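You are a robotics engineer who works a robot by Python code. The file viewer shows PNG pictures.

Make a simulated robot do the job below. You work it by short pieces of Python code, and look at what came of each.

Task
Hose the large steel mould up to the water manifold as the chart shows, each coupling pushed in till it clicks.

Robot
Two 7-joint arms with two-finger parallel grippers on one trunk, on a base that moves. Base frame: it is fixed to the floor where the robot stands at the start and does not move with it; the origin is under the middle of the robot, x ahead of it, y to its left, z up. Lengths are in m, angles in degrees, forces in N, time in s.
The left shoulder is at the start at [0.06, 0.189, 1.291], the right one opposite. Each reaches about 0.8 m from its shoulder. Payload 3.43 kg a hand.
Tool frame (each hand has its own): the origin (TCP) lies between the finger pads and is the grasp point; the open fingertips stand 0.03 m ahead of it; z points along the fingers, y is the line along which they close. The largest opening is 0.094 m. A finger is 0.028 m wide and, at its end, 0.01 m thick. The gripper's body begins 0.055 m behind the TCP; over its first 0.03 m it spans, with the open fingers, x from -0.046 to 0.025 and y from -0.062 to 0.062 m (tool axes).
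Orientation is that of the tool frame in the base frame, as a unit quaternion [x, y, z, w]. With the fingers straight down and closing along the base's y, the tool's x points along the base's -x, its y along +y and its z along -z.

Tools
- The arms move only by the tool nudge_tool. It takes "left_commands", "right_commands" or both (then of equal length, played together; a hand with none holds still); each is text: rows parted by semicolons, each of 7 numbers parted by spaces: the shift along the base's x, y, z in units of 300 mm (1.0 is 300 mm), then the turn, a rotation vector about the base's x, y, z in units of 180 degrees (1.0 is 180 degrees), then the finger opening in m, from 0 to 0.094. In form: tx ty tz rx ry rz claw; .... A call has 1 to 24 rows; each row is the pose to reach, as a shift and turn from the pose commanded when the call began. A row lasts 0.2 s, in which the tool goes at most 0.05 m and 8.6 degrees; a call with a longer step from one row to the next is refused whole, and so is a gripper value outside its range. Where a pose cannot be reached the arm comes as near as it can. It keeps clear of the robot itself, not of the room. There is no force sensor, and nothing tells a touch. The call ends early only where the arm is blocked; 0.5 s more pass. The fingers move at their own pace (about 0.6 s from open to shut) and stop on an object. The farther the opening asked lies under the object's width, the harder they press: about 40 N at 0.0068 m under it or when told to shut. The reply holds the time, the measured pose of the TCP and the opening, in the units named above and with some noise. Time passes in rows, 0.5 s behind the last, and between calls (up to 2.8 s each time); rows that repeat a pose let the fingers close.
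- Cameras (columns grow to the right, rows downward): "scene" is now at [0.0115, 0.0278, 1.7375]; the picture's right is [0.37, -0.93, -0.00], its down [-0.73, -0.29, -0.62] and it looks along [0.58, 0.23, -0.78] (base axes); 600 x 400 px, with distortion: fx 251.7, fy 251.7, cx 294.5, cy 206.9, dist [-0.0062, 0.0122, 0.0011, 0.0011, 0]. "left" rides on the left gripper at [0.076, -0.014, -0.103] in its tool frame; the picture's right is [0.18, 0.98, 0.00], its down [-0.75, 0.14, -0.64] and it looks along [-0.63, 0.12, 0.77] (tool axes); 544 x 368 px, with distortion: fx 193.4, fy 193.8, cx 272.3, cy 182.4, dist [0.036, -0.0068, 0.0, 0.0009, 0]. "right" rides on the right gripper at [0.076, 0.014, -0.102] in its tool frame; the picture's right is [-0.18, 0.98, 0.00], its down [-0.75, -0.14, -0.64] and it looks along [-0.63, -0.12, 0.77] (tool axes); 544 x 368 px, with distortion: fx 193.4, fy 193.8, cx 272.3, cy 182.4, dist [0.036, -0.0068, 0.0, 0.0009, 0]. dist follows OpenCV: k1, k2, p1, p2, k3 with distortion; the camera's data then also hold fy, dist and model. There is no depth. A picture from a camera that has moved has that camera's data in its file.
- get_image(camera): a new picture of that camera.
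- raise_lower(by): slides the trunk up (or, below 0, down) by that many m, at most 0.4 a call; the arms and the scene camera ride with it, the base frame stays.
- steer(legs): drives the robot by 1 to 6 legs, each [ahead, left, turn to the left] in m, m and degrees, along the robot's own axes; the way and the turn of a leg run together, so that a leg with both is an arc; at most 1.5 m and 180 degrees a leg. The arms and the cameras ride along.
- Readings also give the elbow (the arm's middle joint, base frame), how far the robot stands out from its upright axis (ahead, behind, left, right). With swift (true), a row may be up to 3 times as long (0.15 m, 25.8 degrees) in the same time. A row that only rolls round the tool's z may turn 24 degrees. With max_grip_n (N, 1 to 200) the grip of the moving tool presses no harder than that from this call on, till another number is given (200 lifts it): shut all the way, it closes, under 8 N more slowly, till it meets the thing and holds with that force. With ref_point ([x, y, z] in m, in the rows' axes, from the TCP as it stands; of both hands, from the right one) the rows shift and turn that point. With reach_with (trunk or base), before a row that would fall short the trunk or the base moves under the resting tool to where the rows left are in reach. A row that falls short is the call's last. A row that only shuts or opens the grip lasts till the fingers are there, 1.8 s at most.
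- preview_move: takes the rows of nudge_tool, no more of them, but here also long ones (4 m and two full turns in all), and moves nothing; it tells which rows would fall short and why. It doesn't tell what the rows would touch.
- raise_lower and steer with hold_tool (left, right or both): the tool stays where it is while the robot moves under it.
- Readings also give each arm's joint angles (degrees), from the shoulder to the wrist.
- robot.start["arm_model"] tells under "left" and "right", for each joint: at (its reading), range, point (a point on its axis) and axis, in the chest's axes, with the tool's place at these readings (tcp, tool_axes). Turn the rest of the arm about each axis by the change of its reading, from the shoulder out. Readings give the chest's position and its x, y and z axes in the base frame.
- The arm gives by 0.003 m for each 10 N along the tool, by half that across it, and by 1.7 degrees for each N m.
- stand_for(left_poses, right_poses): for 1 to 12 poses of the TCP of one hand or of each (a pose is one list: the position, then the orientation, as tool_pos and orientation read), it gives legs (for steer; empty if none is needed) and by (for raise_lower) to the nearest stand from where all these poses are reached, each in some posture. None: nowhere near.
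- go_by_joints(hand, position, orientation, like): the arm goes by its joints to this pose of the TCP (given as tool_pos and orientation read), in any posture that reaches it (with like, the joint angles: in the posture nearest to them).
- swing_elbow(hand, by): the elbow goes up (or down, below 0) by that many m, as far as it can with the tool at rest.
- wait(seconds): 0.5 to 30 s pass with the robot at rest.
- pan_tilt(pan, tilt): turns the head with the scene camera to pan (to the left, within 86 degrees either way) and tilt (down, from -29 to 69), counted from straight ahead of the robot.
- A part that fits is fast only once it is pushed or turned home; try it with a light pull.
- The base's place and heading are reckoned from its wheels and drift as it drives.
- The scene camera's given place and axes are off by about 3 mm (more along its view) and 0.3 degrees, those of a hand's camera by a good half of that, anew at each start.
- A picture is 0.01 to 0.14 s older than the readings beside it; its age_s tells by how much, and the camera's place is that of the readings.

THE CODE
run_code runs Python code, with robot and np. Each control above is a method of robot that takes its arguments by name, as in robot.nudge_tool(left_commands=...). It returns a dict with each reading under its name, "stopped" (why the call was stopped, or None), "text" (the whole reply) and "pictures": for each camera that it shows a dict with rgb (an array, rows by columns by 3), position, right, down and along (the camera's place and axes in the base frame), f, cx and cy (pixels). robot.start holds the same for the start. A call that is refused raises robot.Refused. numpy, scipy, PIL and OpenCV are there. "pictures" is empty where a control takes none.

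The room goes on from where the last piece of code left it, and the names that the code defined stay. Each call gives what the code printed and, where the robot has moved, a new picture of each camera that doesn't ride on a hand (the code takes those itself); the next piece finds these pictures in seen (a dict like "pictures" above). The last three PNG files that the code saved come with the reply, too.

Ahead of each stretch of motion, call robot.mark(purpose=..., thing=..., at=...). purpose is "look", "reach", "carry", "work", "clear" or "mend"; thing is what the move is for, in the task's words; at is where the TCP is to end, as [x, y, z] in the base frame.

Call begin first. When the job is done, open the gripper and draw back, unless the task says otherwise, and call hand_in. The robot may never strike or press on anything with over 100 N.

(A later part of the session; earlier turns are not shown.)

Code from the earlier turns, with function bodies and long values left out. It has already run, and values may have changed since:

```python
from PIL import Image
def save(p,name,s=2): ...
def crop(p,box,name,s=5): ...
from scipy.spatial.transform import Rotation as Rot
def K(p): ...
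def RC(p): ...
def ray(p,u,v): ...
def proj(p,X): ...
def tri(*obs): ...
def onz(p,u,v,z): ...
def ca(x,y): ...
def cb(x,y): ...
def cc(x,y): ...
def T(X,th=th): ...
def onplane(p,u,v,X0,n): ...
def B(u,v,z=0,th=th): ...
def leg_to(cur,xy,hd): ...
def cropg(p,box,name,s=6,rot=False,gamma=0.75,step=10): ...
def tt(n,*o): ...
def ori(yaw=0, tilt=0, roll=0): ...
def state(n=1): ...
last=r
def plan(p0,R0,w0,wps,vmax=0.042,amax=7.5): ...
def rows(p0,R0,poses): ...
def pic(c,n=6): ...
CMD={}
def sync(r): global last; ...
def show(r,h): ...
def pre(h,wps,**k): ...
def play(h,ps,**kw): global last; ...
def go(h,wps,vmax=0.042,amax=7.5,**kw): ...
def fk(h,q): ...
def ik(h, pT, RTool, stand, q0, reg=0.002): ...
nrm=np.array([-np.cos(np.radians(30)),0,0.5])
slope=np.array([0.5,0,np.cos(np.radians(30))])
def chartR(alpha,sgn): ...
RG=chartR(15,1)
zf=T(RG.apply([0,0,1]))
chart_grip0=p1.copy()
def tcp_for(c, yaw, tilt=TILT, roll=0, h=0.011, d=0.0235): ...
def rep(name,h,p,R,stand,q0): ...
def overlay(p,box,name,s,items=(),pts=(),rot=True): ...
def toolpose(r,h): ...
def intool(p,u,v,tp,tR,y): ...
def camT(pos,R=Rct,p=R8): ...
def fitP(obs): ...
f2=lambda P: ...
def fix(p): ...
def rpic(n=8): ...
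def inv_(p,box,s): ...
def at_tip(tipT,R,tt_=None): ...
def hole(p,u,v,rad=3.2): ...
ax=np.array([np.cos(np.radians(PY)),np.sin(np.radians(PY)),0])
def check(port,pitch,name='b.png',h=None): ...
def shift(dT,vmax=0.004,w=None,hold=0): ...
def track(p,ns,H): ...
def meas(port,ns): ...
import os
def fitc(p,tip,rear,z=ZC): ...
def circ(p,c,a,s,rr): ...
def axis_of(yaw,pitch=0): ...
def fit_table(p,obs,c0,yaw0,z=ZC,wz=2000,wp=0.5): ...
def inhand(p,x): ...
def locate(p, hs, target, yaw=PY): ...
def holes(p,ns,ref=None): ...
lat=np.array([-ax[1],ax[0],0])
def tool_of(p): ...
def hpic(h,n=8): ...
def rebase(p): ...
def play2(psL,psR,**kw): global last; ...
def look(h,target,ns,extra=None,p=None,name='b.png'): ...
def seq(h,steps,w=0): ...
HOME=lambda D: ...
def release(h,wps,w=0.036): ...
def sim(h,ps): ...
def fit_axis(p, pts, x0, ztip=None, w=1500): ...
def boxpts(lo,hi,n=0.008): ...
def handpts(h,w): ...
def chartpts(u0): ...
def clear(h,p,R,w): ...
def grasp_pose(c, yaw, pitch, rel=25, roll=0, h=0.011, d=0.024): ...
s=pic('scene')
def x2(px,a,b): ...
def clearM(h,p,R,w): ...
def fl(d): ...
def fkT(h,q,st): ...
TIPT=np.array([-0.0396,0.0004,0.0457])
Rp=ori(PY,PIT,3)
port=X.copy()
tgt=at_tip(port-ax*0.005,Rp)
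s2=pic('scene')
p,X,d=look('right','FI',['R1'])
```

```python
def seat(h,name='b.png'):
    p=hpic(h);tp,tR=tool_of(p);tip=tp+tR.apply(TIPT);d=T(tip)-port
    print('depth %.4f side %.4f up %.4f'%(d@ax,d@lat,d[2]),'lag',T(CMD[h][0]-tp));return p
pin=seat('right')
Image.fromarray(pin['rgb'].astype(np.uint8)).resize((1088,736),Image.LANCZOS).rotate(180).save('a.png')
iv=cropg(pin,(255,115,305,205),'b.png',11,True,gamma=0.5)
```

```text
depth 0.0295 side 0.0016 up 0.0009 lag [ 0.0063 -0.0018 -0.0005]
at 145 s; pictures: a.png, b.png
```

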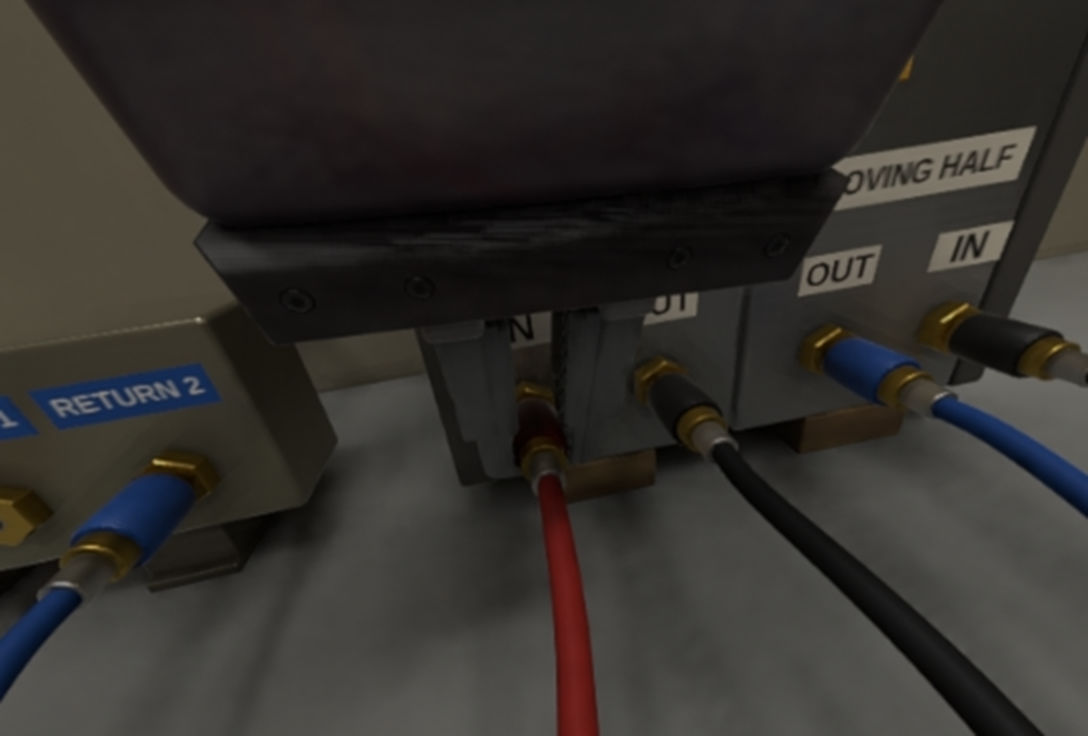

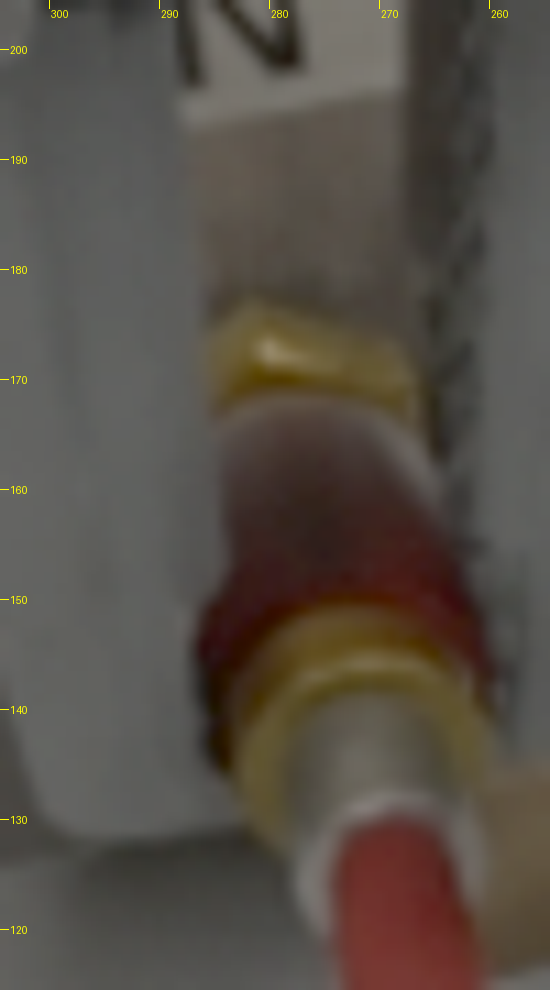

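```python
r=seq('right',[(-0.004,0,0),(-0.008,0,0),(-0.011,0,0),(-0.0125,0,0)])
pout=seat('right')
cropg(pin,(255,115,305,205),'t1.png',11,True,gamma=0.5);cropg(pout,(255,115,305,205),'t2.png',11,True,gamma=0.5)
Image.fromarray(np.hstack([np.array(Image.open('t1.png')),np.array(Image.open('t2.png'))])).save('b.png');os.remove('t1.png');os.remove('t2.png')
s2=pic('scene');iv=cropg(s2,(160,230,380,350),'a.png',5)
```

```text
t 146.2 right T [ 0.7748 -0.0115  0.9099] yaw,tilt,roll [ 1.4 24.9  3.1] w 0.0191 q [-41.8, 82.3, 6.3, 74.9, 70.9, -14.6, -31.7] elb [ 0.6032 -0.099   1.3452] chest [ 0.3097 -0.1183  1.3555] stopped None
  err [ 0.0064 -0.0002 -0.002 ] 0.75
depth 0.0289 side 0.0000 up 0.0011 lag [-0.0051 -0.0007  0.0003]
at 146 s; pictures: scene, b.png, a.png
```

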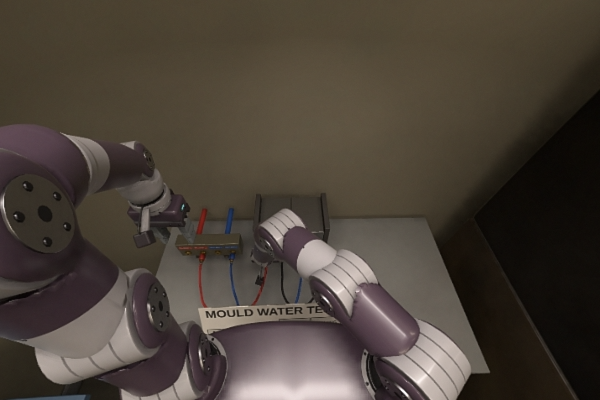

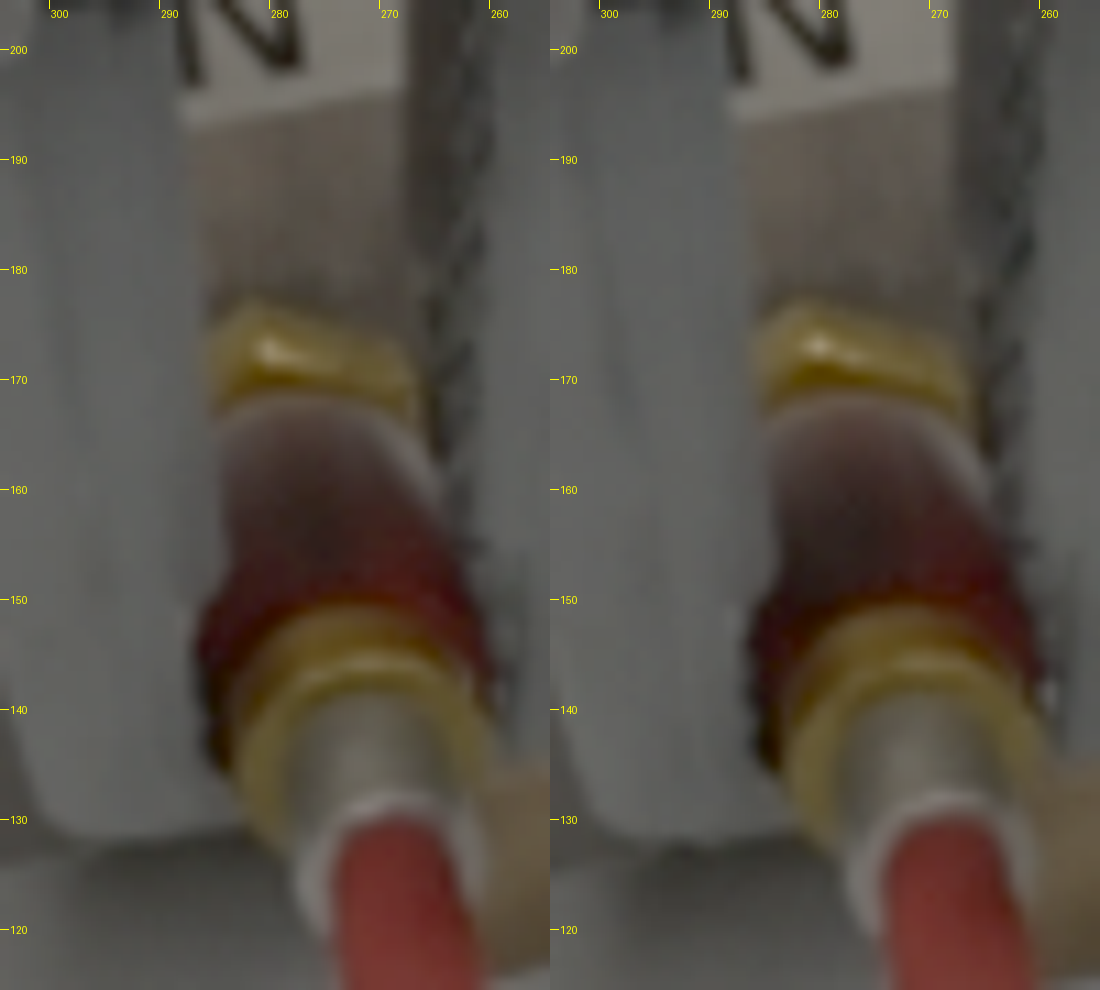

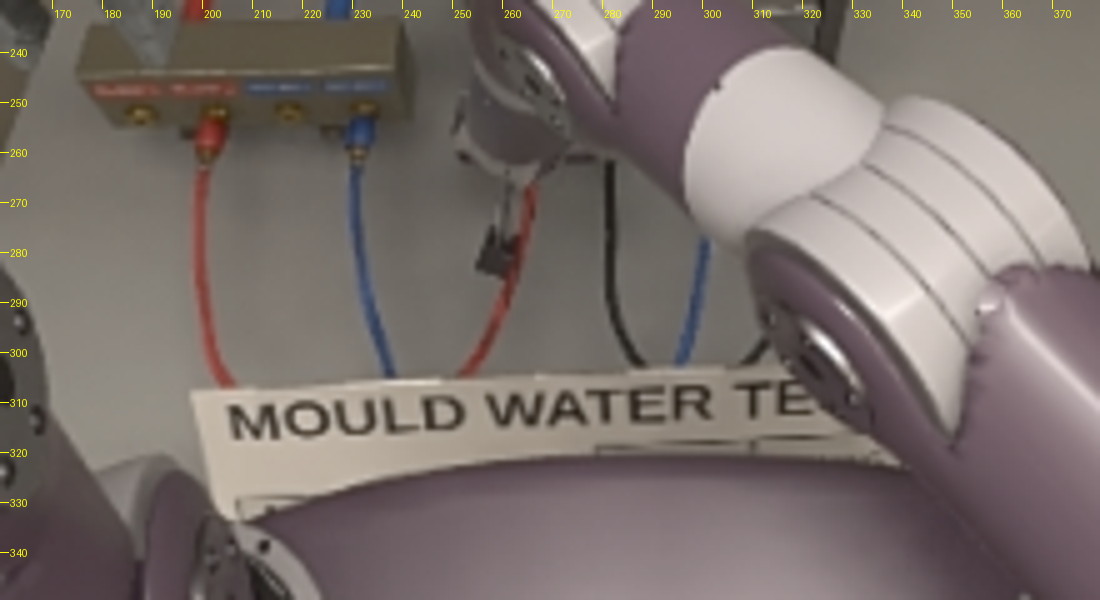

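```python
A_=T(onz(*iv(191,393),1.086));B_=T(onz(*iv(460,379),1.086));C_=T(onz(*iv(770,365),1.086));print(A_,B_,C_,np.degrees(np.arctan2(C_[0]-A_[0],A_[1]-C_[1])))
iv0=cropg(s,(160,230,380,350),'b.png',5)
print(T(chart_grip0),zf,slope,nrm)
st0=np.r_[T(last['chest position']),-0.2];q0=np.array(last['right_joint angles'])
for zc in (1.357,1.41,1.45):
    st=st0.copy();st[2]=zc
    for u in (0.535,0.6527):
        for qs in ([-45,40,40,100,0,20,0],[-45,40,40,100,30,-40,-130],[-45,40,40,100,-150,40,50]):
            rep('chart %.2f'%u,'right',[u,-0.0975,1.078],RG,st,qs)
    print()
```

```text
[0.5312 0.1462 1.086 ] [ 0.5386 -0.0009  1.086 ] [ 0.5461 -0.1727  1.086 ] 2.6690602138856425
[ 0.6527 -0.0974  1.0776] [-0.483   0.2588 -0.8365] [0.5   0.    0.866] [-0.866  0.     0.5  ]
chart 0.54 [ 0.3097 -0.1183  1.357  -0.2   ] [-31  18  61  87  45  42 -97] 0.000 0.0 elb [ 0.55 -0.2   1.5 ] wr [ 0.63 -0.15  1.25]
chart 0.54 [ 0.3097 -0.1183  1.357  -0.2   ] [ -31   36   31  108   53   36 -107] 0.000 0.0 elb [ 0.59 -0.18  1.52] wr [ 0.63 -0.15  1.25]
chart 0.54 [ 0.3097 -0.1183  1.357  -0.2   ] [ -31   36   31  108 -127  -36   73] 0.000 0.0 elb [ 0.59 -0.18  1.52] wr [ 0.63 -0.15  1.25]
chart 0.65 [ 0.3097 -0.1183  1.357  -0.2   ] [-22  43  33  80  32  52 -90] 0.000 0.0 elb [ 0.62 -0.21  1.48] wr [ 0.75 -0.15  1.25]
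chart 0.65 [ 0.3097 -0.1183  1.357  -0.2   ] [-22  49  20  89  33  50 -92] 0.000 0.0 elb [ 0.63 -0.2   1.49] wr [ 0.75 -0.15  1.25]
chart 0.65 [ 0.3097 -0.1183  1.357  -0.2   ] [ -22   49   20   89 -147  -50   88] 0.000 0.0 elb [ 0.63 -0.2   1.49] wr [ 0.75 -0.15  1.25]

chart 0.54 [ 0.3097 -0.1183  1.41   -0.2   ] [ -31   26   68   76   47   40 -100] 0.000 0.0 elb [ 0.56 -0.19  1.51] wr [ 0.63 -0.15  1.25]
chart 0.54 [ 0.3097 -0.1183  1.41   -0.2   ] [ -31   60    6  118 -114  -31   58] 0.000 0.0 elb [ 0.62 -0.16  1.52] wr [ 0.63 -0.15  1.25]
chart 0.54 [ 0.3097 -0.1183  1.41   -0.2   ] [ -31   44   36  100 -122  -33   66] 0.000 0.0 elb [ 0.6  -0.17  1.52] wr [ 0.63 -0.15  1.25]
chart 0.65 [ 0.3097 -0.1183  1.41   -0.2   ] [-22  50  37  72  34  50 -92] 0.000 0.0 elb [ 0.63 -0.2   1.49] wr [ 0.75 -0.15  1.25]
chart 0.65 [ 0.3097 -0.1183  1.41   -0.2   ] [-22  57  21  84  35  47 -95] 0.000 0.0 elb [ 0.64 -0.2   1.5 ] wr [ 0.75 -0.15  1.25]
chart 0.65 [ 0.3097 -0.1183  1.41   -0.2   ] [ -22   57   21   84 -145  -47   85] 0.000 0.0 elb [ 0.64 -0.2   1.5 ] wr [ 0.75 -0.15  1.25]

chart 0.54 [ 0.3097 -0.1183  1.45   -0.2   ] [ -31   34   70   68   49   38 -102] 0.000 0.0 elb [ 0.57 -0.19  1.51] wr [ 0.63 -0.15  1.25]
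chart 0.54 [ 0.3097 -0.1183  1.45   -0.2   ] [ -31   67    6  113 -111  -30   53] 0.000 0.0 elb [ 0.63 -0.15  1.52] wr [ 0.63 -0.15  1.25]
chart 0.54 [ 0.3097 -0.1183  1.45   -0.2   ] [ -31   51   38   93 -119  -32   63] 0.000 0.0 elb [ 0.61 -0.16  1.52] wr [ 0.63 -0.15  1.25]
chart 0.65 [ 0.3097 -0.1183  1.45   -0.2   ] [-22  57  36  66  35  48 -93] 0.000 0.0 elb [ 0.64 -0.2   1.49] wr [ 0.75 -0.15  1.25]
chart 0.65 [ 0.3097 -0.1183  1.45   -0.2   ] [-22  64  20  79  36  45 -96] 0.000 0.0 elb [ 0.65 -0.19  1.5 ] wr [ 0.75 -0.15  1.25]
chart 0.65 [ 0.3097 -0.1183  1.45   -0.2   ] [ -22   64   20   79 -144  -45   84] 0.000 0.0 elb [ 0.65 -0.19  1.5 ] wr [ 0.75 -0.15  1.25]
at 146 s; pictures: b.png
```

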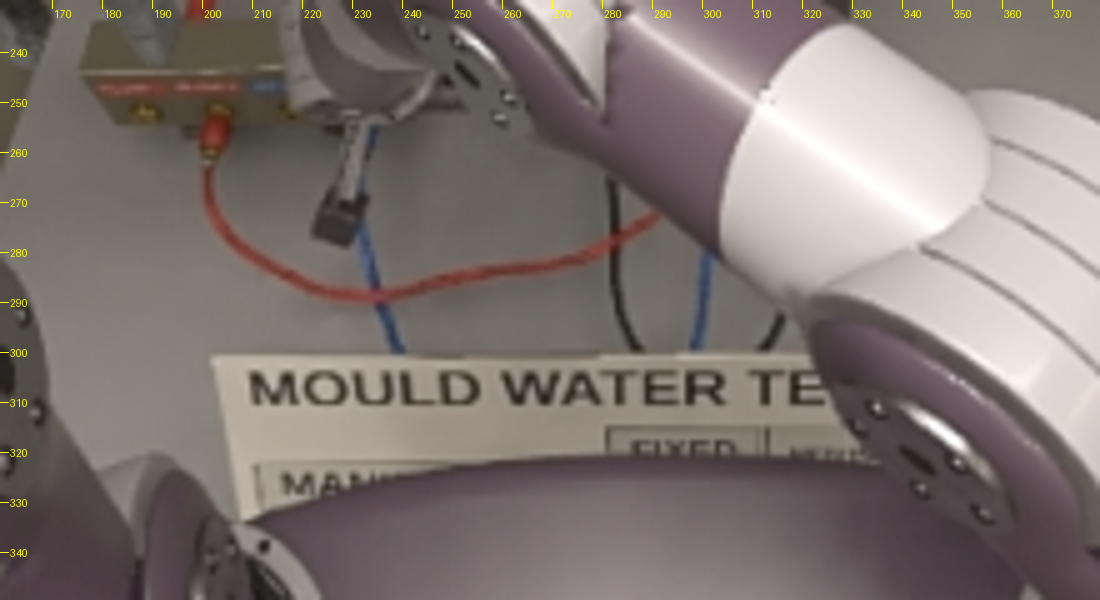

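```python
print('before',T(onz(*iv0(211,356),1.086)),T(onz(*iv0(780,353),1.086)))
for zc in (1.357,1.437):
    st=st0.copy();st[2]=zc
    for al in (15,25):
        for v in (-0.0975,-0.03):
            for u in (0.535,0.66):
                rep('al %d v %.2f u %.2f'%(al,v,u),'right',[u,v,1.078],chartR(al,1),st,[-30,50,30,90,40,40,-100])
```

```text
before [0.549  0.1436 1.086 ] [ 0.551 -0.175  1.086]
al 15 v -0.10 u 0.54 [ 0.3097 -0.1183  1.357  -0.2   ] [ -31   33   36  105   52   37 -106] 0.000 0.0 elb [ 0.58 -0.18  1.52] wr [ 0.63 -0.15  1.25]
al 15 v -0.10 u 0.66 [ 0.3097 -0.1183  1.357  -0.2   ] [-22  48  23  85  32  52 -91] 0.000 0.0 elb [ 0.63 -0.2   1.48] wr [ 0.76 -0.15  1.25]
al 15 v -0.03 u 0.54 [ 0.3097 -0.1183  1.357  -0.2   ] [-40  38  31  99  54  39 -96] 0.000 0.0 elb [ 0.57 -0.14  1.51] wr [ 0.63 -0.08  1.25]
al 15 v -0.03 u 0.66 [ 0.3097 -0.1183  1.357  -0.2   ] [-30  55  16  81  35  53 -84] 0.000 0.0 elb [ 0.62 -0.16  1.47] wr [ 0.76 -0.08  1.25]
al 25 v -0.10 u 0.54 [ 0.3097 -0.1183  1.357  -0.2   ] [ -26   29   44  103   65   39 -122] 0.000 0.0 elb [ 0.58 -0.2   1.51] wr [ 0.63 -0.18  1.24]
al 25 v -0.10 u 0.66 [ 0.3097 -0.1183  1.357  -0.2   ] [ -18   47   26   87   44   51 -103] 0.000 0.0 elb [ 0.63 -0.22  1.48] wr [ 0.75 -0.18  1.24]
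al 25 v -0.03 u 0.54 [ 0.3097 -0.1183  1.357  -0.2   ] [ -37   33   40   98   70   41 -114] 0.000 0.0 elb [ 0.57 -0.16  1.5 ] wr [ 0.63 -0.12  1.24]
al 25 v -0.03 u 0.66 [ 0.3097 -0.1183  1.357  -0.2   ] [-27  51  23  82  48  52 -96] 0.000 0.0 elb [ 0.62 -0.18  1.47] wr [ 0.75 -0.12  1.24]
al 15 v -0.10 u 0.54 [ 0.3097 -0.1183  1.437  -0.2   ] [ -31   46   42   92   59   33 -114] 0.000 0.0 elb [ 0.6  -0.17  1.52] wr [ 0.63 -0.15  1.25]
al 15 v -0.10 u 0.66 [ 0.3097 -0.1183  1.437  -0.2   ] [-22  61  23  77  35  47 -94] 0.000 0.0 elb [ 0.65 -0.2   1.49] wr [ 0.76 -0.15  1.25]
al 15 v -0.03 u 0.54 [ 0.3097 -0.1183  1.437  -0.2   ] [ -40   50   36   87   60   36 -104] 0.000 0.0 elb [ 0.58 -0.12  1.51] wr [ 0.63 -0.08  1.25]
al 15 v -0.03 u 0.66 [ 0.3097 -0.1183  1.437  -0.2   ] [-30  66  19  70  37  50 -87] 0.000 0.0 elb [ 0.63 -0.15  1.48] wr [ 0.76 -0.08  1.25]
al 25 v -0.10 u 0.54 [ 0.3097 -0.1183  1.437  -0.2   ] [ -26   42   51   89   71   38 -129] 0.000 0.0 elb [ 0.61 -0.19  1.51] wr [ 0.63 -0.18  1.24]
al 25 v -0.10 u 0.66 [ 0.3097 -0.1183  1.437  -0.2   ] [ -18   60   27   77   47   48 -108] 0.000 0.0 elb [ 0.65 -0.22  1.49] wr [ 0.75 -0.18  1.24]
al 25 v -0.03 u 0.54 [ 0.3097 -0.1183  1.437  -0.2   ] [ -37   46   46   85   75   39 -121] 0.000 0.0 elb [ 0.59 -0.15  1.51] wr [ 0.63 -0.12  1.24]
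al 25 v -0.03 u 0.66 [ 0.3097 -0.1183  1.437  -0.2   ] [ -27   64   23   72   51   49 -100] 0.000 0.0 elb [ 0.64 -0.17  1.48] wr [ 0.75 -0.12  1.24]
at 146 s; pictures: none, as the robot has not moved
```

```python
Rr=CMD['right'][1]
ps,t=release('right',[(B(0.74,-0.011,1.03),Rr,0.036)])
sim('right',ps)
RGn=Rot.from_euler('z',2.3,degrees=True)*RG;zfn=RGn.apply([0,0,1])
pgc=B(0.530,-0.03,1.0777);ppc=pgc-zfn*0.075
st=st0.copy();st[2]=1.437
qa=rep('a','right',[0.74,-0.011,1.11],Rr,st,[-43,55,15,95,70,-15,-30])
qb=rep('b','right',T(ppc),RGn,st,[-37,50,25,95,60,35,-104])
CH=chartpts(0.393)
for t in np.linspace(0,1,11):
    P_,R_=fkT('right',qa+(qb-qa)*t,st);c1=fl(clear('right',P_,R_,0.036));c2=clearM('right',P_,R_,0.036)
    print(round(t,1),T(P_).round(3),'chart',c1,'mould',min(c2.values()))
```

```text
5 every row is in reach
[-42  83   4  76  74 -14 -35] 0.0 0.0 [ 0.6  -0.1   1.35] [ 0.69 -0.02  1.1 ] [ 0.77 -0.01  0.91]
[-42  83   4  76  74 -14 -35] 0.0 0.0 [ 0.6  -0.1   1.35] [ 0.69 -0.02  1.1 ] [ 0.77 -0.01  0.91]
[-44  73   9  83  69 -15 -28] 0.0 0.0 [ 0.6  -0.09  1.39] [ 0.67 -0.02  1.14] [ 0.76 -0.01  0.95]
[-45  66  10  90  70 -15 -28] 0.0 0.0 [ 0.59 -0.09  1.43] [ 0.66 -0.02  1.18] [ 0.75 -0.01  0.99]
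[-45  60   7  97  76 -15 -34] 0.0 0.0 [ 0.58 -0.1   1.47] [ 0.66 -0.02  1.22] [ 0.74 -0.01  1.03]
a [ 0.3097 -0.1183  1.437  -0.2   ] [-45  58  11  94  77 -15 -35] 0.000 0.0 elb [ 0.58 -0.1   1.55] wr [ 0.66 -0.02  1.3 ]
b [ 0.3097 -0.1183  1.437  -0.2   ] [-35  47  22  99  48  40 -98] 0.000 0.0 elb [ 0.59 -0.15  1.57] wr [ 0.67 -0.1   1.31]
0.0 [ 0.74  -0.011  1.11 ] chart {'fing': 0.177, 'zmin': 1.0755, 'body': 0.164, 'flange': 0.155, 'wrist': 0.187, 'cam': 0.093} mould 0.061
0.1 [ 0.727 -0.008  1.106] chart {'fing': 0.162, 'zmin': 1.072, 'body': 0.148, 'flange': 0.152, 'wrist': 0.19, 'cam': 0.092} mould 0.07
0.2 [ 0.712 -0.007  1.104] chart {'fing': 0.145, 'zmin': 1.0695, 'body': 0.132, 'flange': 0.15, 'wrist': 0.192, 'cam': 0.092} mould 0.081
0.3 [ 0.696 -0.006  1.103] chart {'fing': 0.126, 'zmin': 1.0682, 'body': 0.119, 'flange': 0.149, 'wrist': 0.194, 'cam': 0.094} mould 0.091
0.4 [ 0.679 -0.008  1.103] chart {'fing': 0.105, 'zmin': 1.068, 'body': 0.108, 'flange': 0.148, 'wrist': 0.196, 'cam': 0.098} mould 0.104
0.5 [ 0.661 -0.011  1.105] chart {'fing': 0.083, 'zmin': 1.0691, 'body': 0.102, 'flange': 0.148, 'wrist': 0.198, 'cam': 0.102} mould 0.121
0.6 [ 0.642 -0.015  1.109] chart {'fing': 0.064, 'zmin': 1.0716, 'body': 0.1, 'flange': 0.15, 'wrist': 0.2, 'cam': 0.107} mould 0.138
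0.7 [ 0.623 -0.021  1.114] chart {'fing': 0.046, 'zmin': 1.0756, 'body': 0.102, 'flange': 0.151, 'wrist': 0.202, 'cam': 0.111} mould 0.157
0.8 [ 0.604 -0.029  1.121] chart {'fing': 0.03, 'zmin': 1.0813, 'body': 0.105, 'flange': 0.154, 'wrist': 0.204, 'cam': 0.115} mould 0.173
0.9 [ 0.585 -0.038  1.13 ] chart {'fing': 0.029, 'zmin': 1.0888, 'body': 0.108, 'flange': 0.156, 'wrist': 0.205, 'cam': 0.119} mould 0.187
1.0 [ 0.567 -0.048  1.14 ] chart {'fing': 0.032, 'zmin': 1.0982, 'body': 0.109, 'flange': 0.158, 'wrist': 0.206, 'cam': 0.122} mould 0.204
at 146 s; pictures: scene
```

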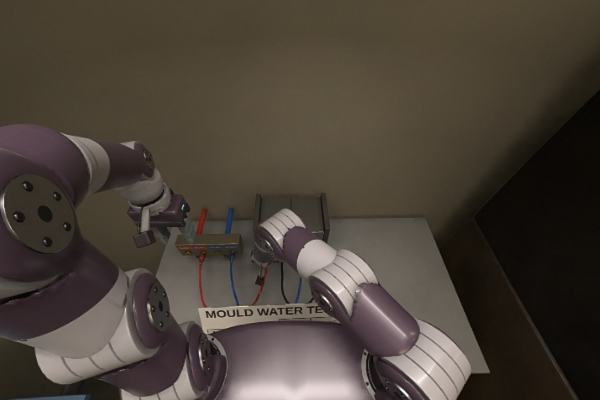

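```python
robot.mark(purpose='clear',thing='red hose coupling in mould FIXED HALF IN',at=[float(v) for v in B(0.74,-0.011,1.11)])
r=play('right',ps)
assert not r['stopped']
r=robot.raise_lower(by=0.08);sync(r);show(r,'right')
pA=hpic('right');Image.fromarray(pA['rgb'].astype(np.uint8)).resize((1088,736),Image.LANCZOS).rotate(180).save('a.png')
st=np.r_[T(r['chest position']),-0.2];qa=np.array(r['right_joint angles'])
qb=rep('b','right',T(ppc),RGn,st,[-37,50,25,95,60,35,-104])
mins=[]
for t in np.linspace(0,1,21):
    P_,R_=fkT('right',qa+(qb-qa)*t,st);c1=fl(clear('right',P_,R_,0.036));c2=clearM('right',P_,R_,0.036);mins.append(min(min(v for k,v in c1.items() if k!='zmin'),min(c2.values())))
print(min(mins))
if min(mins)>0.02:
    robot.mark(purpose='reach',thing='chart, to put it back in its place',at=[float(v) for v in pgc])
    r=robot.go_by_joints(hand='right',position=[float(v) for v in ppc],orientation=[float(v) for v in RGn.as_quat()],like=[float(v) for v in qb])
    sync(r);show(r,'right');print(r['stopped'])
    pB=hpic('right');Image.fromarray(((pB['rgb']/255.)**0.7*255).astype(np.uint8)).resize((1088,736),Image.LANCZOS).rotate(180).save('b.png')
```

```text
t 148.5 right T [ 0.74   -0.0127  1.0302] yaw,tilt,roll [ 1.2 24.4  3. ] w 0.0359 q [-44.7, 59.4, 7.8, 96.8, 74.4, -15.1, -32.3] elb [ 0.5766 -0.1008  1.4657] chest [ 0.3073 -0.1192  1.3555] stopped None
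  err [ 0.     -0.0017  0.0002] 0.25
t 149.8 right T [ 0.7402 -0.011   1.0889] yaw,tilt,roll [ 1.2 24.4  2.9] w 0.0359 q [-44.7, 59.5, 8.2, 96.3, 74.4, -15.1, -32.3] elb [ 0.5788 -0.1005  1.5278] chest [ 0.308  -0.1181  1.4167] stopped None
b [ 0.308  -0.1181  1.4167 -0.2   ] [-35  44  21 101  46  42 -96] 0.000 0.0 elb [ 0.59 -0.15  1.57] wr [ 0.67 -0.1   1.31]
0.026
t 151.4 right T [ 0.5662 -0.0484  1.1402] yaw,tilt,roll [92.4 15.  29.6] w 0.0359 q [-35.2, 44.2, 21.3, 100.9, 46.6, 40.9, -96.2] elb [ 0.5836 -0.1524  1.5697] chest [ 0.3088 -0.1195  1.4207] stopped None
None
at 151 s; pictures: scene, a.png, b.png
```

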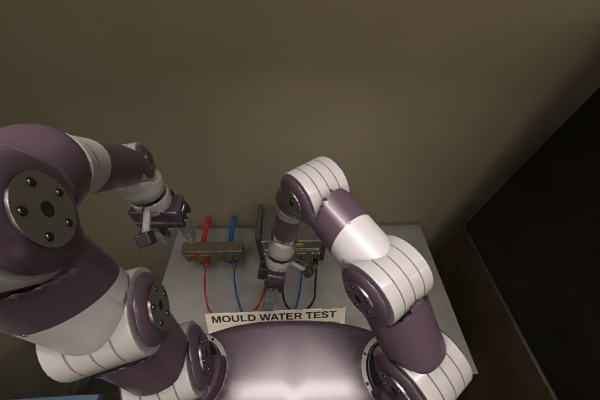

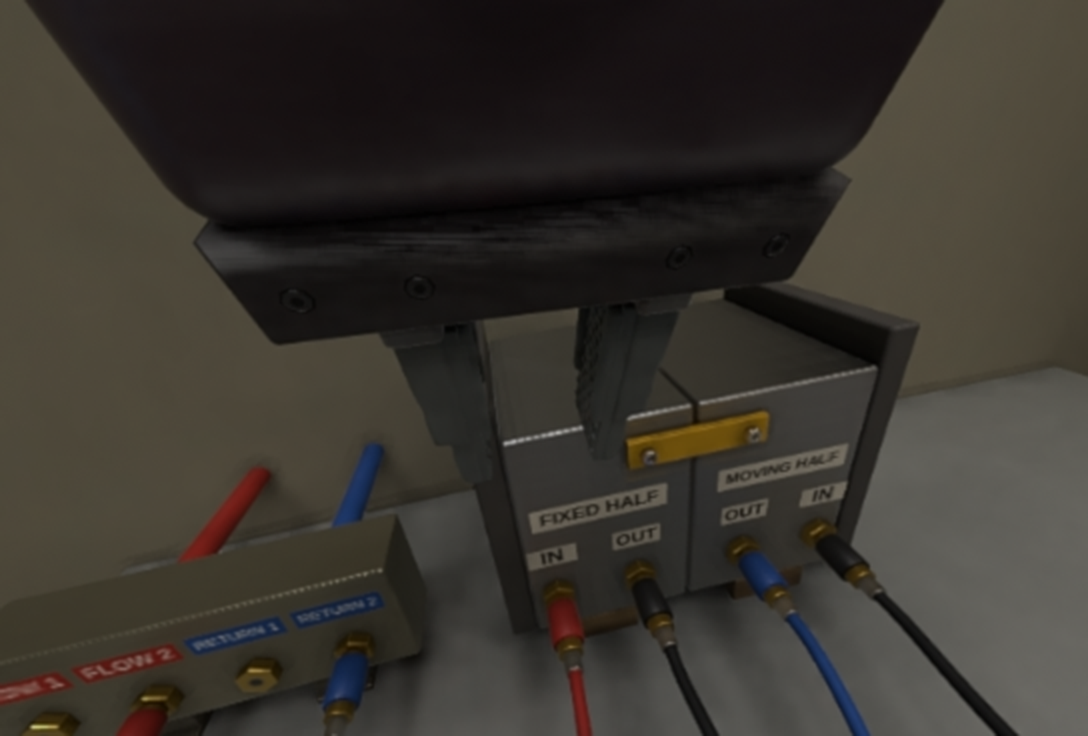

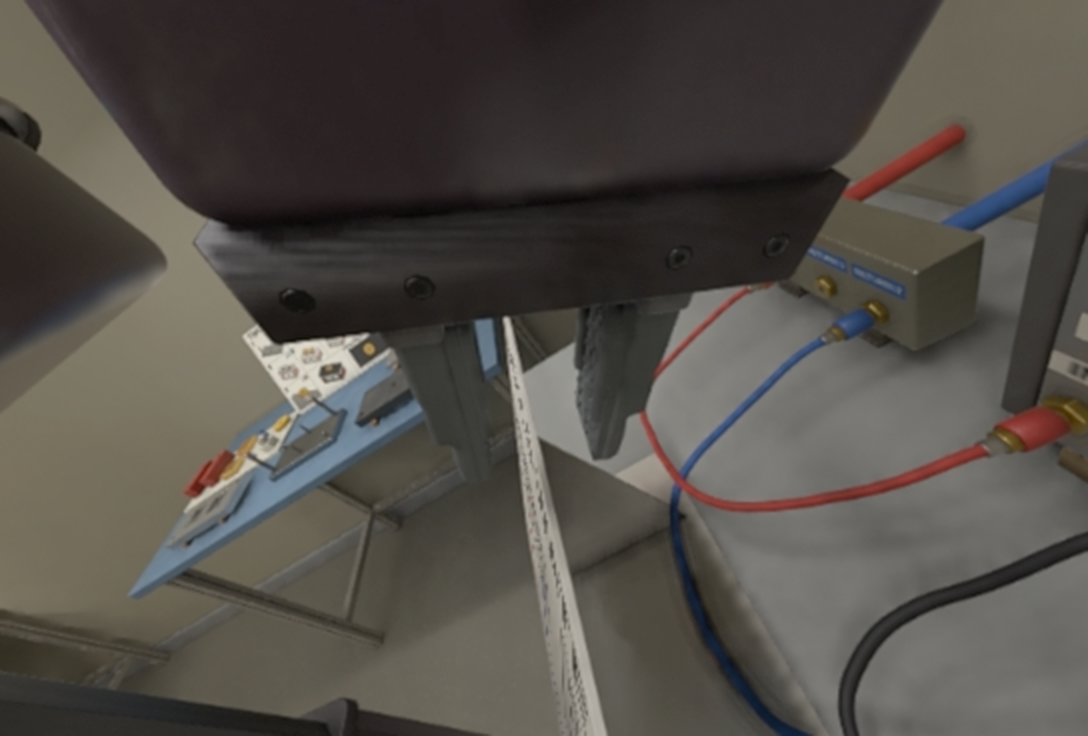

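```python
def P2(p,X,Y):return (p,543-(X+.5)/2+.5,367-(Y+.5)/2+.5)
iv=cropg(pB,(230,0,320,215),'a.png',5,True,gamma=0.7)
for X,Y in((509,320),(549,500),(604,730)):
    print(T(onz(*P2(pB,X,Y),1.086)))
print('rib tip',T(onz(*P2(pB,686,514),0.826)),'plate edge',T(onz(*P2(pB,672,440),0.826)),T(onz(*P2(pB,835,725),0.826)))
rebase(pB)
print(last['text'])
```

```text
[0.532  0.1229 1.086 ]
[ 0.538  -0.0457  1.086 ]
[ 0.542  -0.1201  1.086 ]
rib tip [0.5634 0.0635 0.826 ] plate edge [0.5876 0.1506 0.826 ] [ 0.5879 -0.1006  0.826 ]
time_s: 151.4
left_tool_pos: [0.5267, 0.3744, 1.3815]
left_orientation: [-0.189, 0.982, -0.001, -0.001]
left_width: 0.0502
left_joint angles: [17.0, 10.6, -17.7, 137.7, 0.1, 49.4, -17.2]
left_elbow: [0.3493, 0.2283, 1.7388]
right_tool_pos: [0.5431, 0.1672, 1.1402]
right_orientation: [0.788, -0.547, -0.243, 0.145]
right_width: 0.0359
right_joint angles: [-35.2, 44.2, 21.3, 100.9, 46.6, 40.9, -96.2]
right_elbow: [0.5982, 0.0773, 1.5697]
trunk travel left (down, up): [-0.99, 0.0]
robot x, y, heading: [0.3288, 0.0002, 21.9]
stands out: [0.415, 0.262, 0.318, 0.279]
chest position: [0.3311, 0.0049, 1.4207]
chest axes: [[0.927, 0.375, -0.0011], [-0.375, 0.927, -0.0008], [0.0007, 0.0012, 1.0]]
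head pan, tilt: [-0.1, 52.0]
at 151 s; pictures: a.png
```

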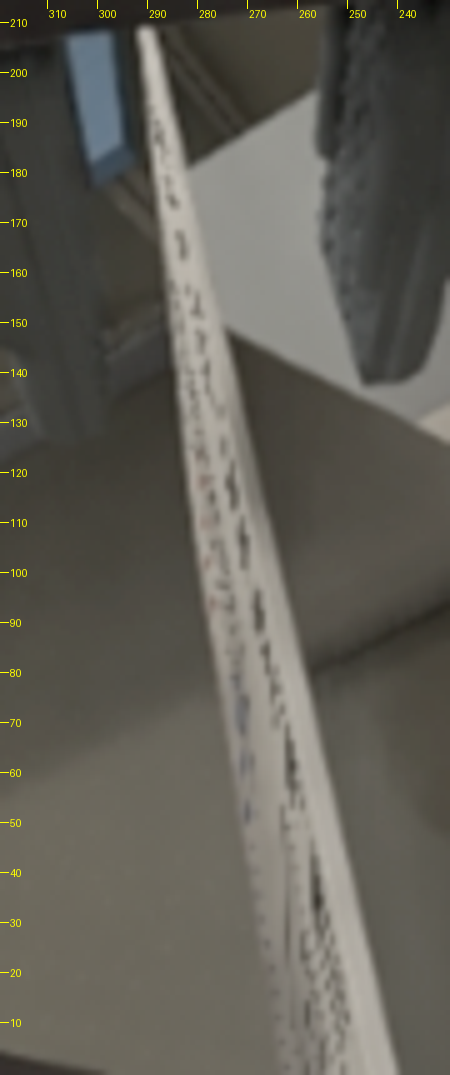

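```python
pgc=B(0.5308,-0.03,1.0777)
pend=B(0.6527,-0.033,1.0777)
p0,R0,w0=CMD['right']
ps1=plan(p0,R0,w0,[(pgc-zfn*0.04,RGn,0.032),(pgc,RGn,0.022)],0.025,7.5)
ps2=plan(pgc,RGn,0.0,[(pgc+[0,0,0.002]+B(0.004,0,0),RGn,0.0),(pend+[0,0,0.002],RG,0.0)],0.012,7.5)
print(len(ps1),len(ps2))
t=robot.preview_move(right_commands=rows(p0,R0,ps1+[(pgc,RGn,0.0)]+ps2))['text'];print(t)
if 'every row' in t:
    r=play('right',ps1+[(pgc,RGn,0.0)],max_grip_n=45)
    pC=hpic('right');Image.fromarray(((pC['rgb']/255.)**0.7*255).astype(np.uint8)).resize((1088,736),Image.LANCZOS).rotate(180).save('b.png')
```

```text
5 12
every row is in reach
t 153.2 right T [ 0.5313 -0.0312  1.0752] yaw,tilt,roll [92.2 14.9 30.4] w 0.0072 q [-40.7, 52.1, 27.2, 94.7, 58.8, 36.2, -104.6] elb [ 0.586  -0.1218  1.5128] chest [ 0.3089 -0.1192  1.4206] stopped None
  err [ 0.0005 -0.0012 -0.0025] 0.37
at 153 s; pictures: scene, b.png
```

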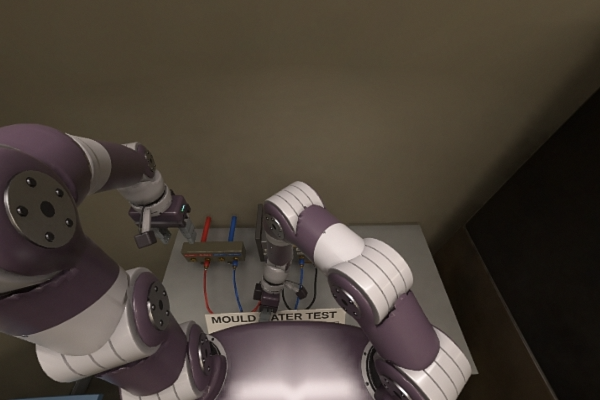

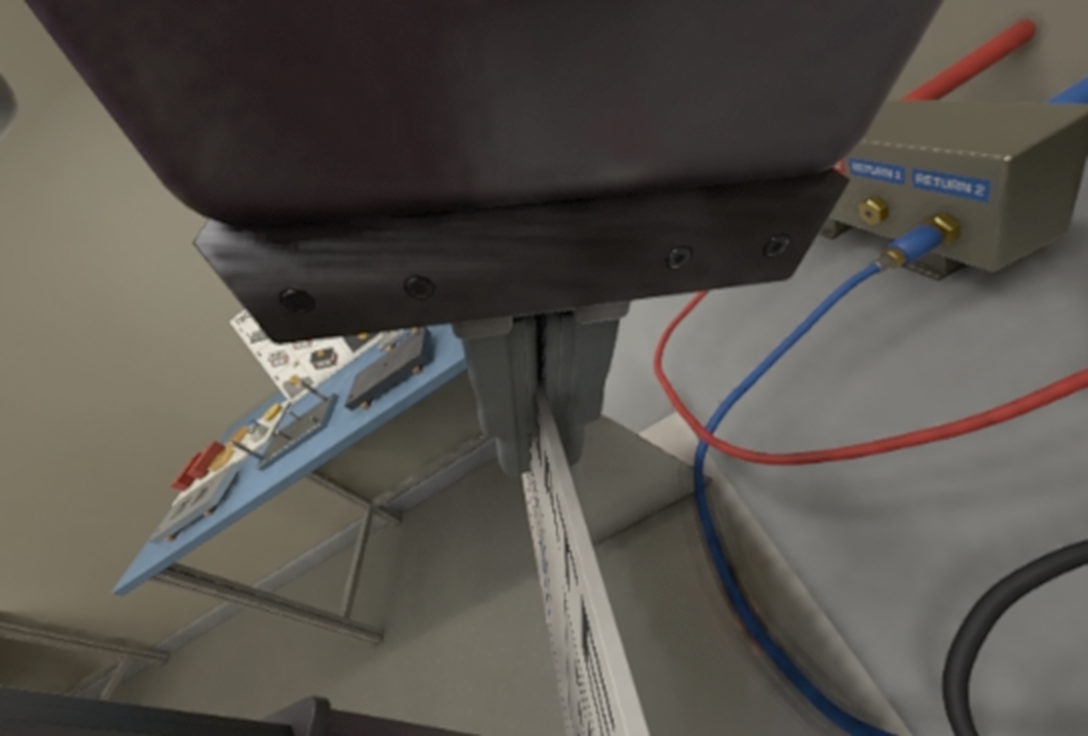

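```python
robot.mark(purpose='carry',thing='chart, back to its place',at=[float(v) for v in pend])
r=play('right',ps2[:8])
def view(n='b.png',h='right'):
    p=hpic(h);Image.fromarray(((p['rgb']/255.)**0.7*255).astype(np.uint8)).resize((1088,736),Image.LANCZOS).rotate(180).save(n);return p
pD=view()
s3=pic('scene');iv=cropg(s3,(160,210,380,340),'a.png',5)
```

```text
t 155.3 right T [ 0.6136 -0.0325  1.0798] yaw,tilt,roll [90.7 15.2 30.8] w 0.0068 q [-32.7, 59.8, 18.8, 84.1, 43.3, 44.8, -92.4] elb [ 0.6157 -0.146   1.4972] chest [ 0.3088 -0.1192  1.4207] stopped None
  err [-0.0002 -0.001   0.0001] 0.8
at 155 s; pictures: scene, b.png, a.png
```

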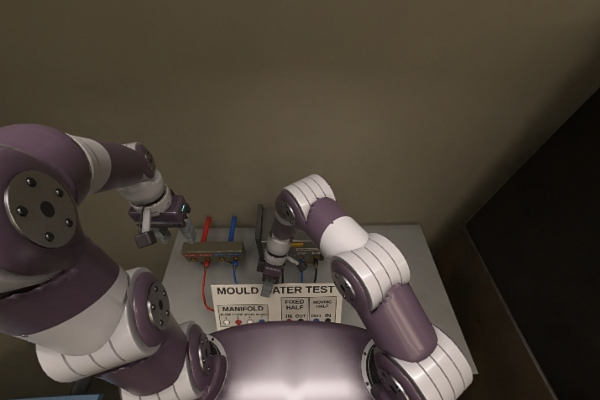

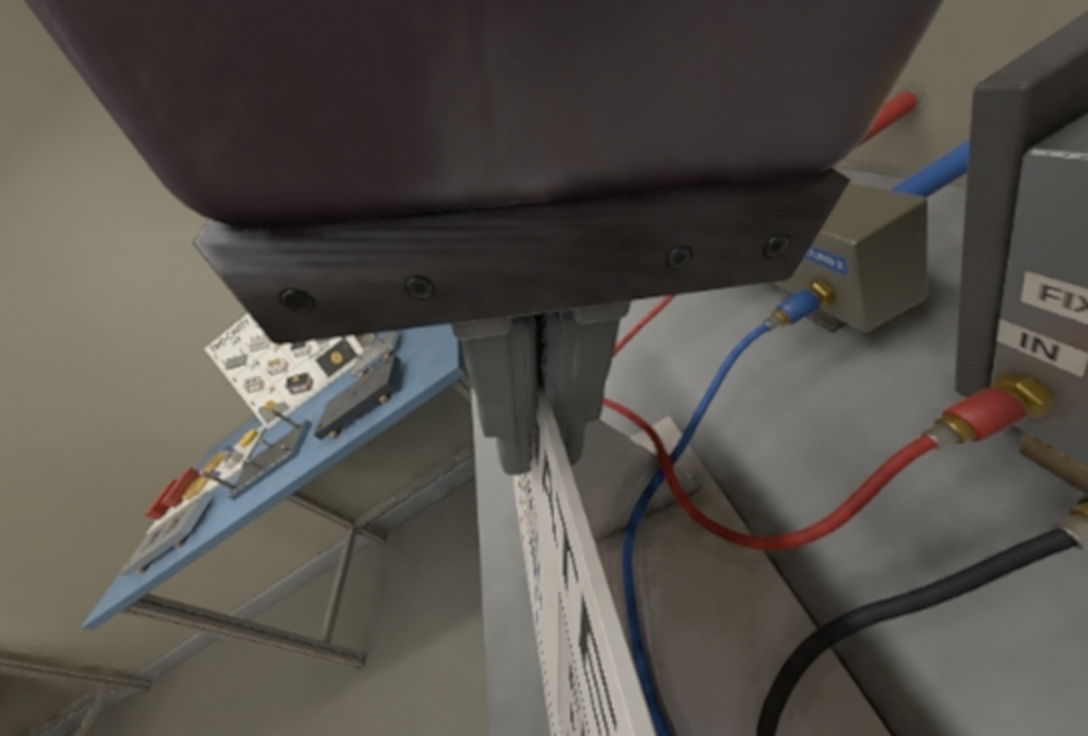

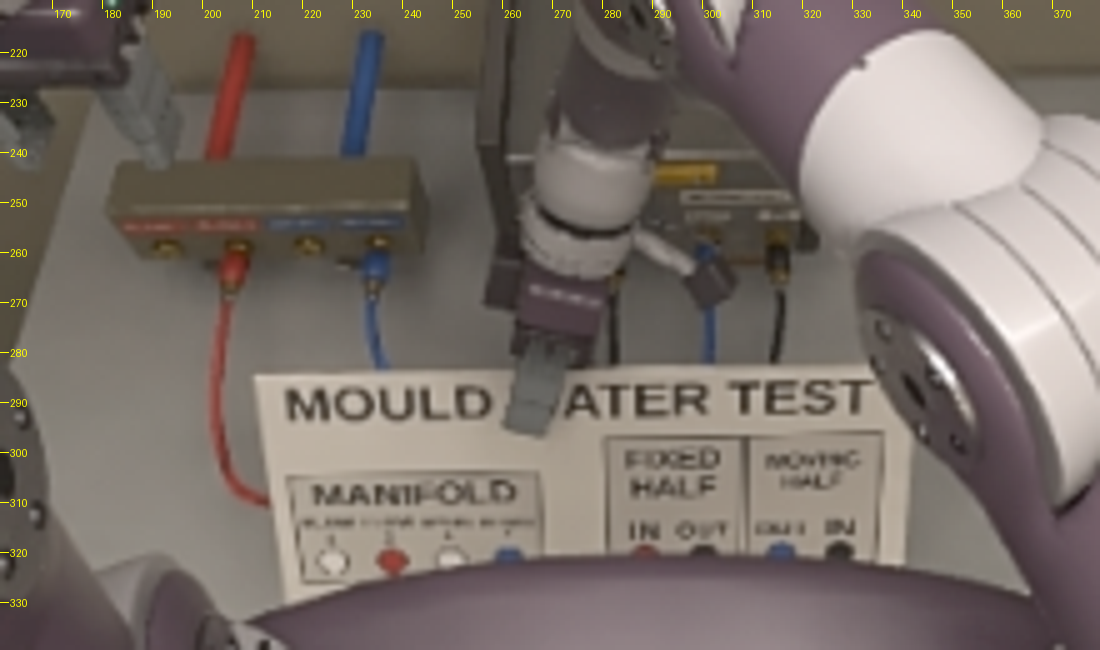

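```python
pend2=B(0.660,-0.033,1.0777)
ps=pre('right',[(pend2+[0,0,0.002]-B(0.004,0,0),RG,0.0),(pend2,RG,0.0)],vmax=0.010)
r=play('right',ps)
pE=view()
s4=pic('scene');iv=cropg(s4,(160,210,380,340),'a.png',5)
```

```text
6 every row is in reach
t 157.0 right T [ 0.658  -0.034   1.0794] yaw,tilt,roll [89.9 14.7 31.3] w 0.0078 q [-29.3, 66.0, 13.9, 75.1, 36.5, 52.0, -86.3] elb [ 0.633  -0.1576  1.4792] chest [ 0.3066 -0.1187  1.4205] stopped None
  err [-0.002  -0.001   0.0017] 1.36
at 158 s; pictures: scene, b.png, a.png
```

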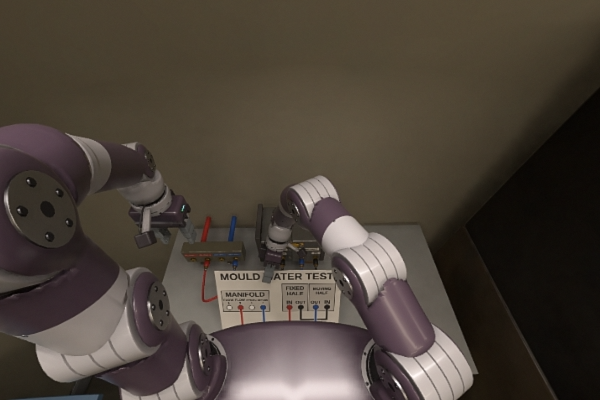

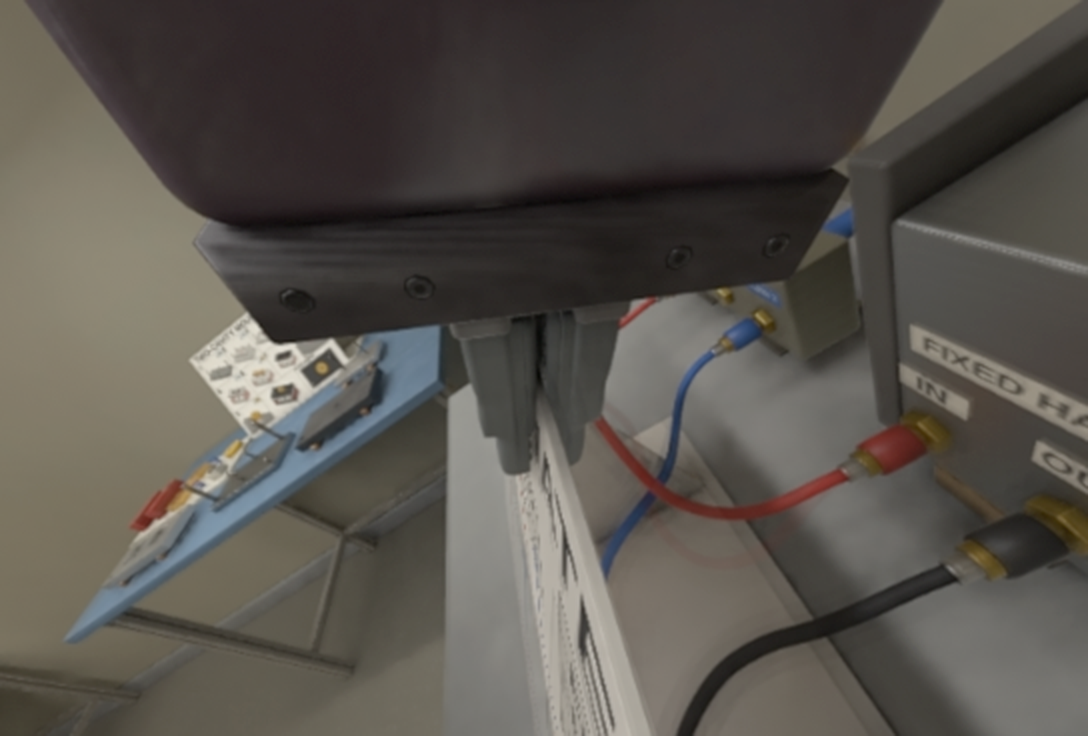

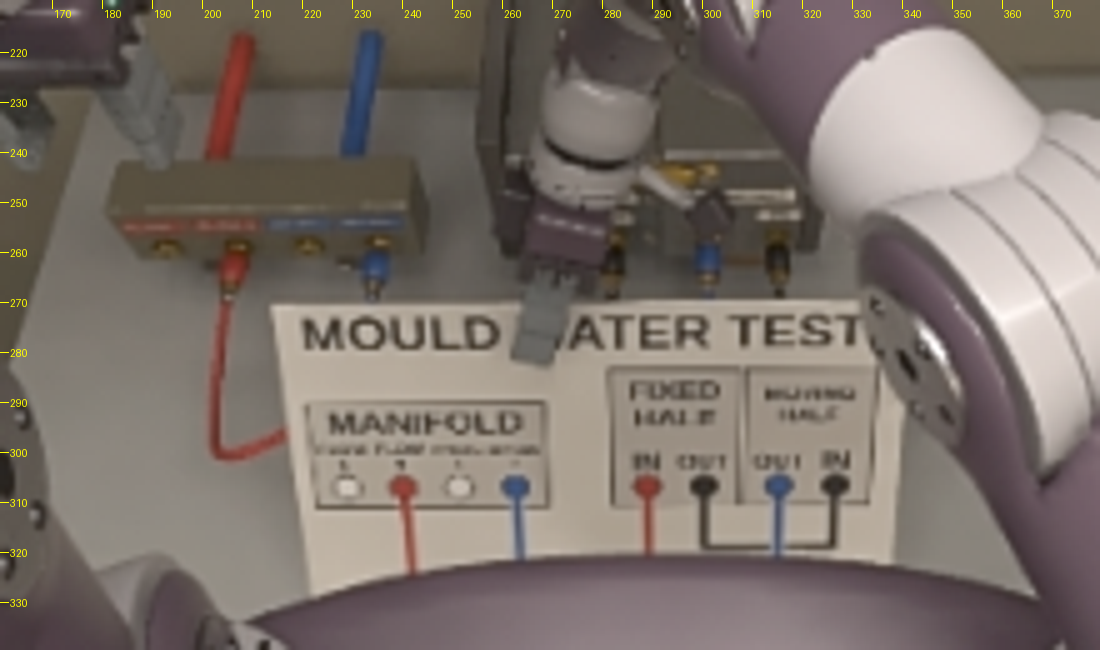

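```python
print('plate edge held',T(onz(*P2(pE,668,420),0.826)),T(onz(*P2(pE,887,730),0.826)))
robot.mark(purpose='clear',thing='chart',at=[float(v) for v in pend2-RG.apply([0,0,1])*0.07])
p0,R0,_=CMD['right']
r=play('right',[(p0-B(0.001,0,0),R0,0.012),(p0-B(0.004,0,0),R0,0.018),(p0-B(0.008,0,0),R0,0.026),(p0-B(0.012,0,0),R0,0.04)],max_grip_n=200)
pF=view()
s5=pic('scene');iv=cropg(s5,(160,210,380,340),'a.png',5)
```

```text
plate edge held [0.6911 0.1388 0.826 ] [ 0.6963 -0.1023  0.826 ]
t 158.9 right T [ 0.6474 -0.0339  1.0764] yaw,tilt,roll [90.  14.9 30.2] w 0.0405 q [-30.2, 63.7, 15.9, 78.1, 38.7, 48.4, -88.5] elb [ 0.6294 -0.1563  1.4859] chest [ 0.3075 -0.1197  1.4206] stopped None
  err [-0.0006 -0.0009 -0.0013] 0.21
at 159 s; pictures: scene, b.png, a.png
```

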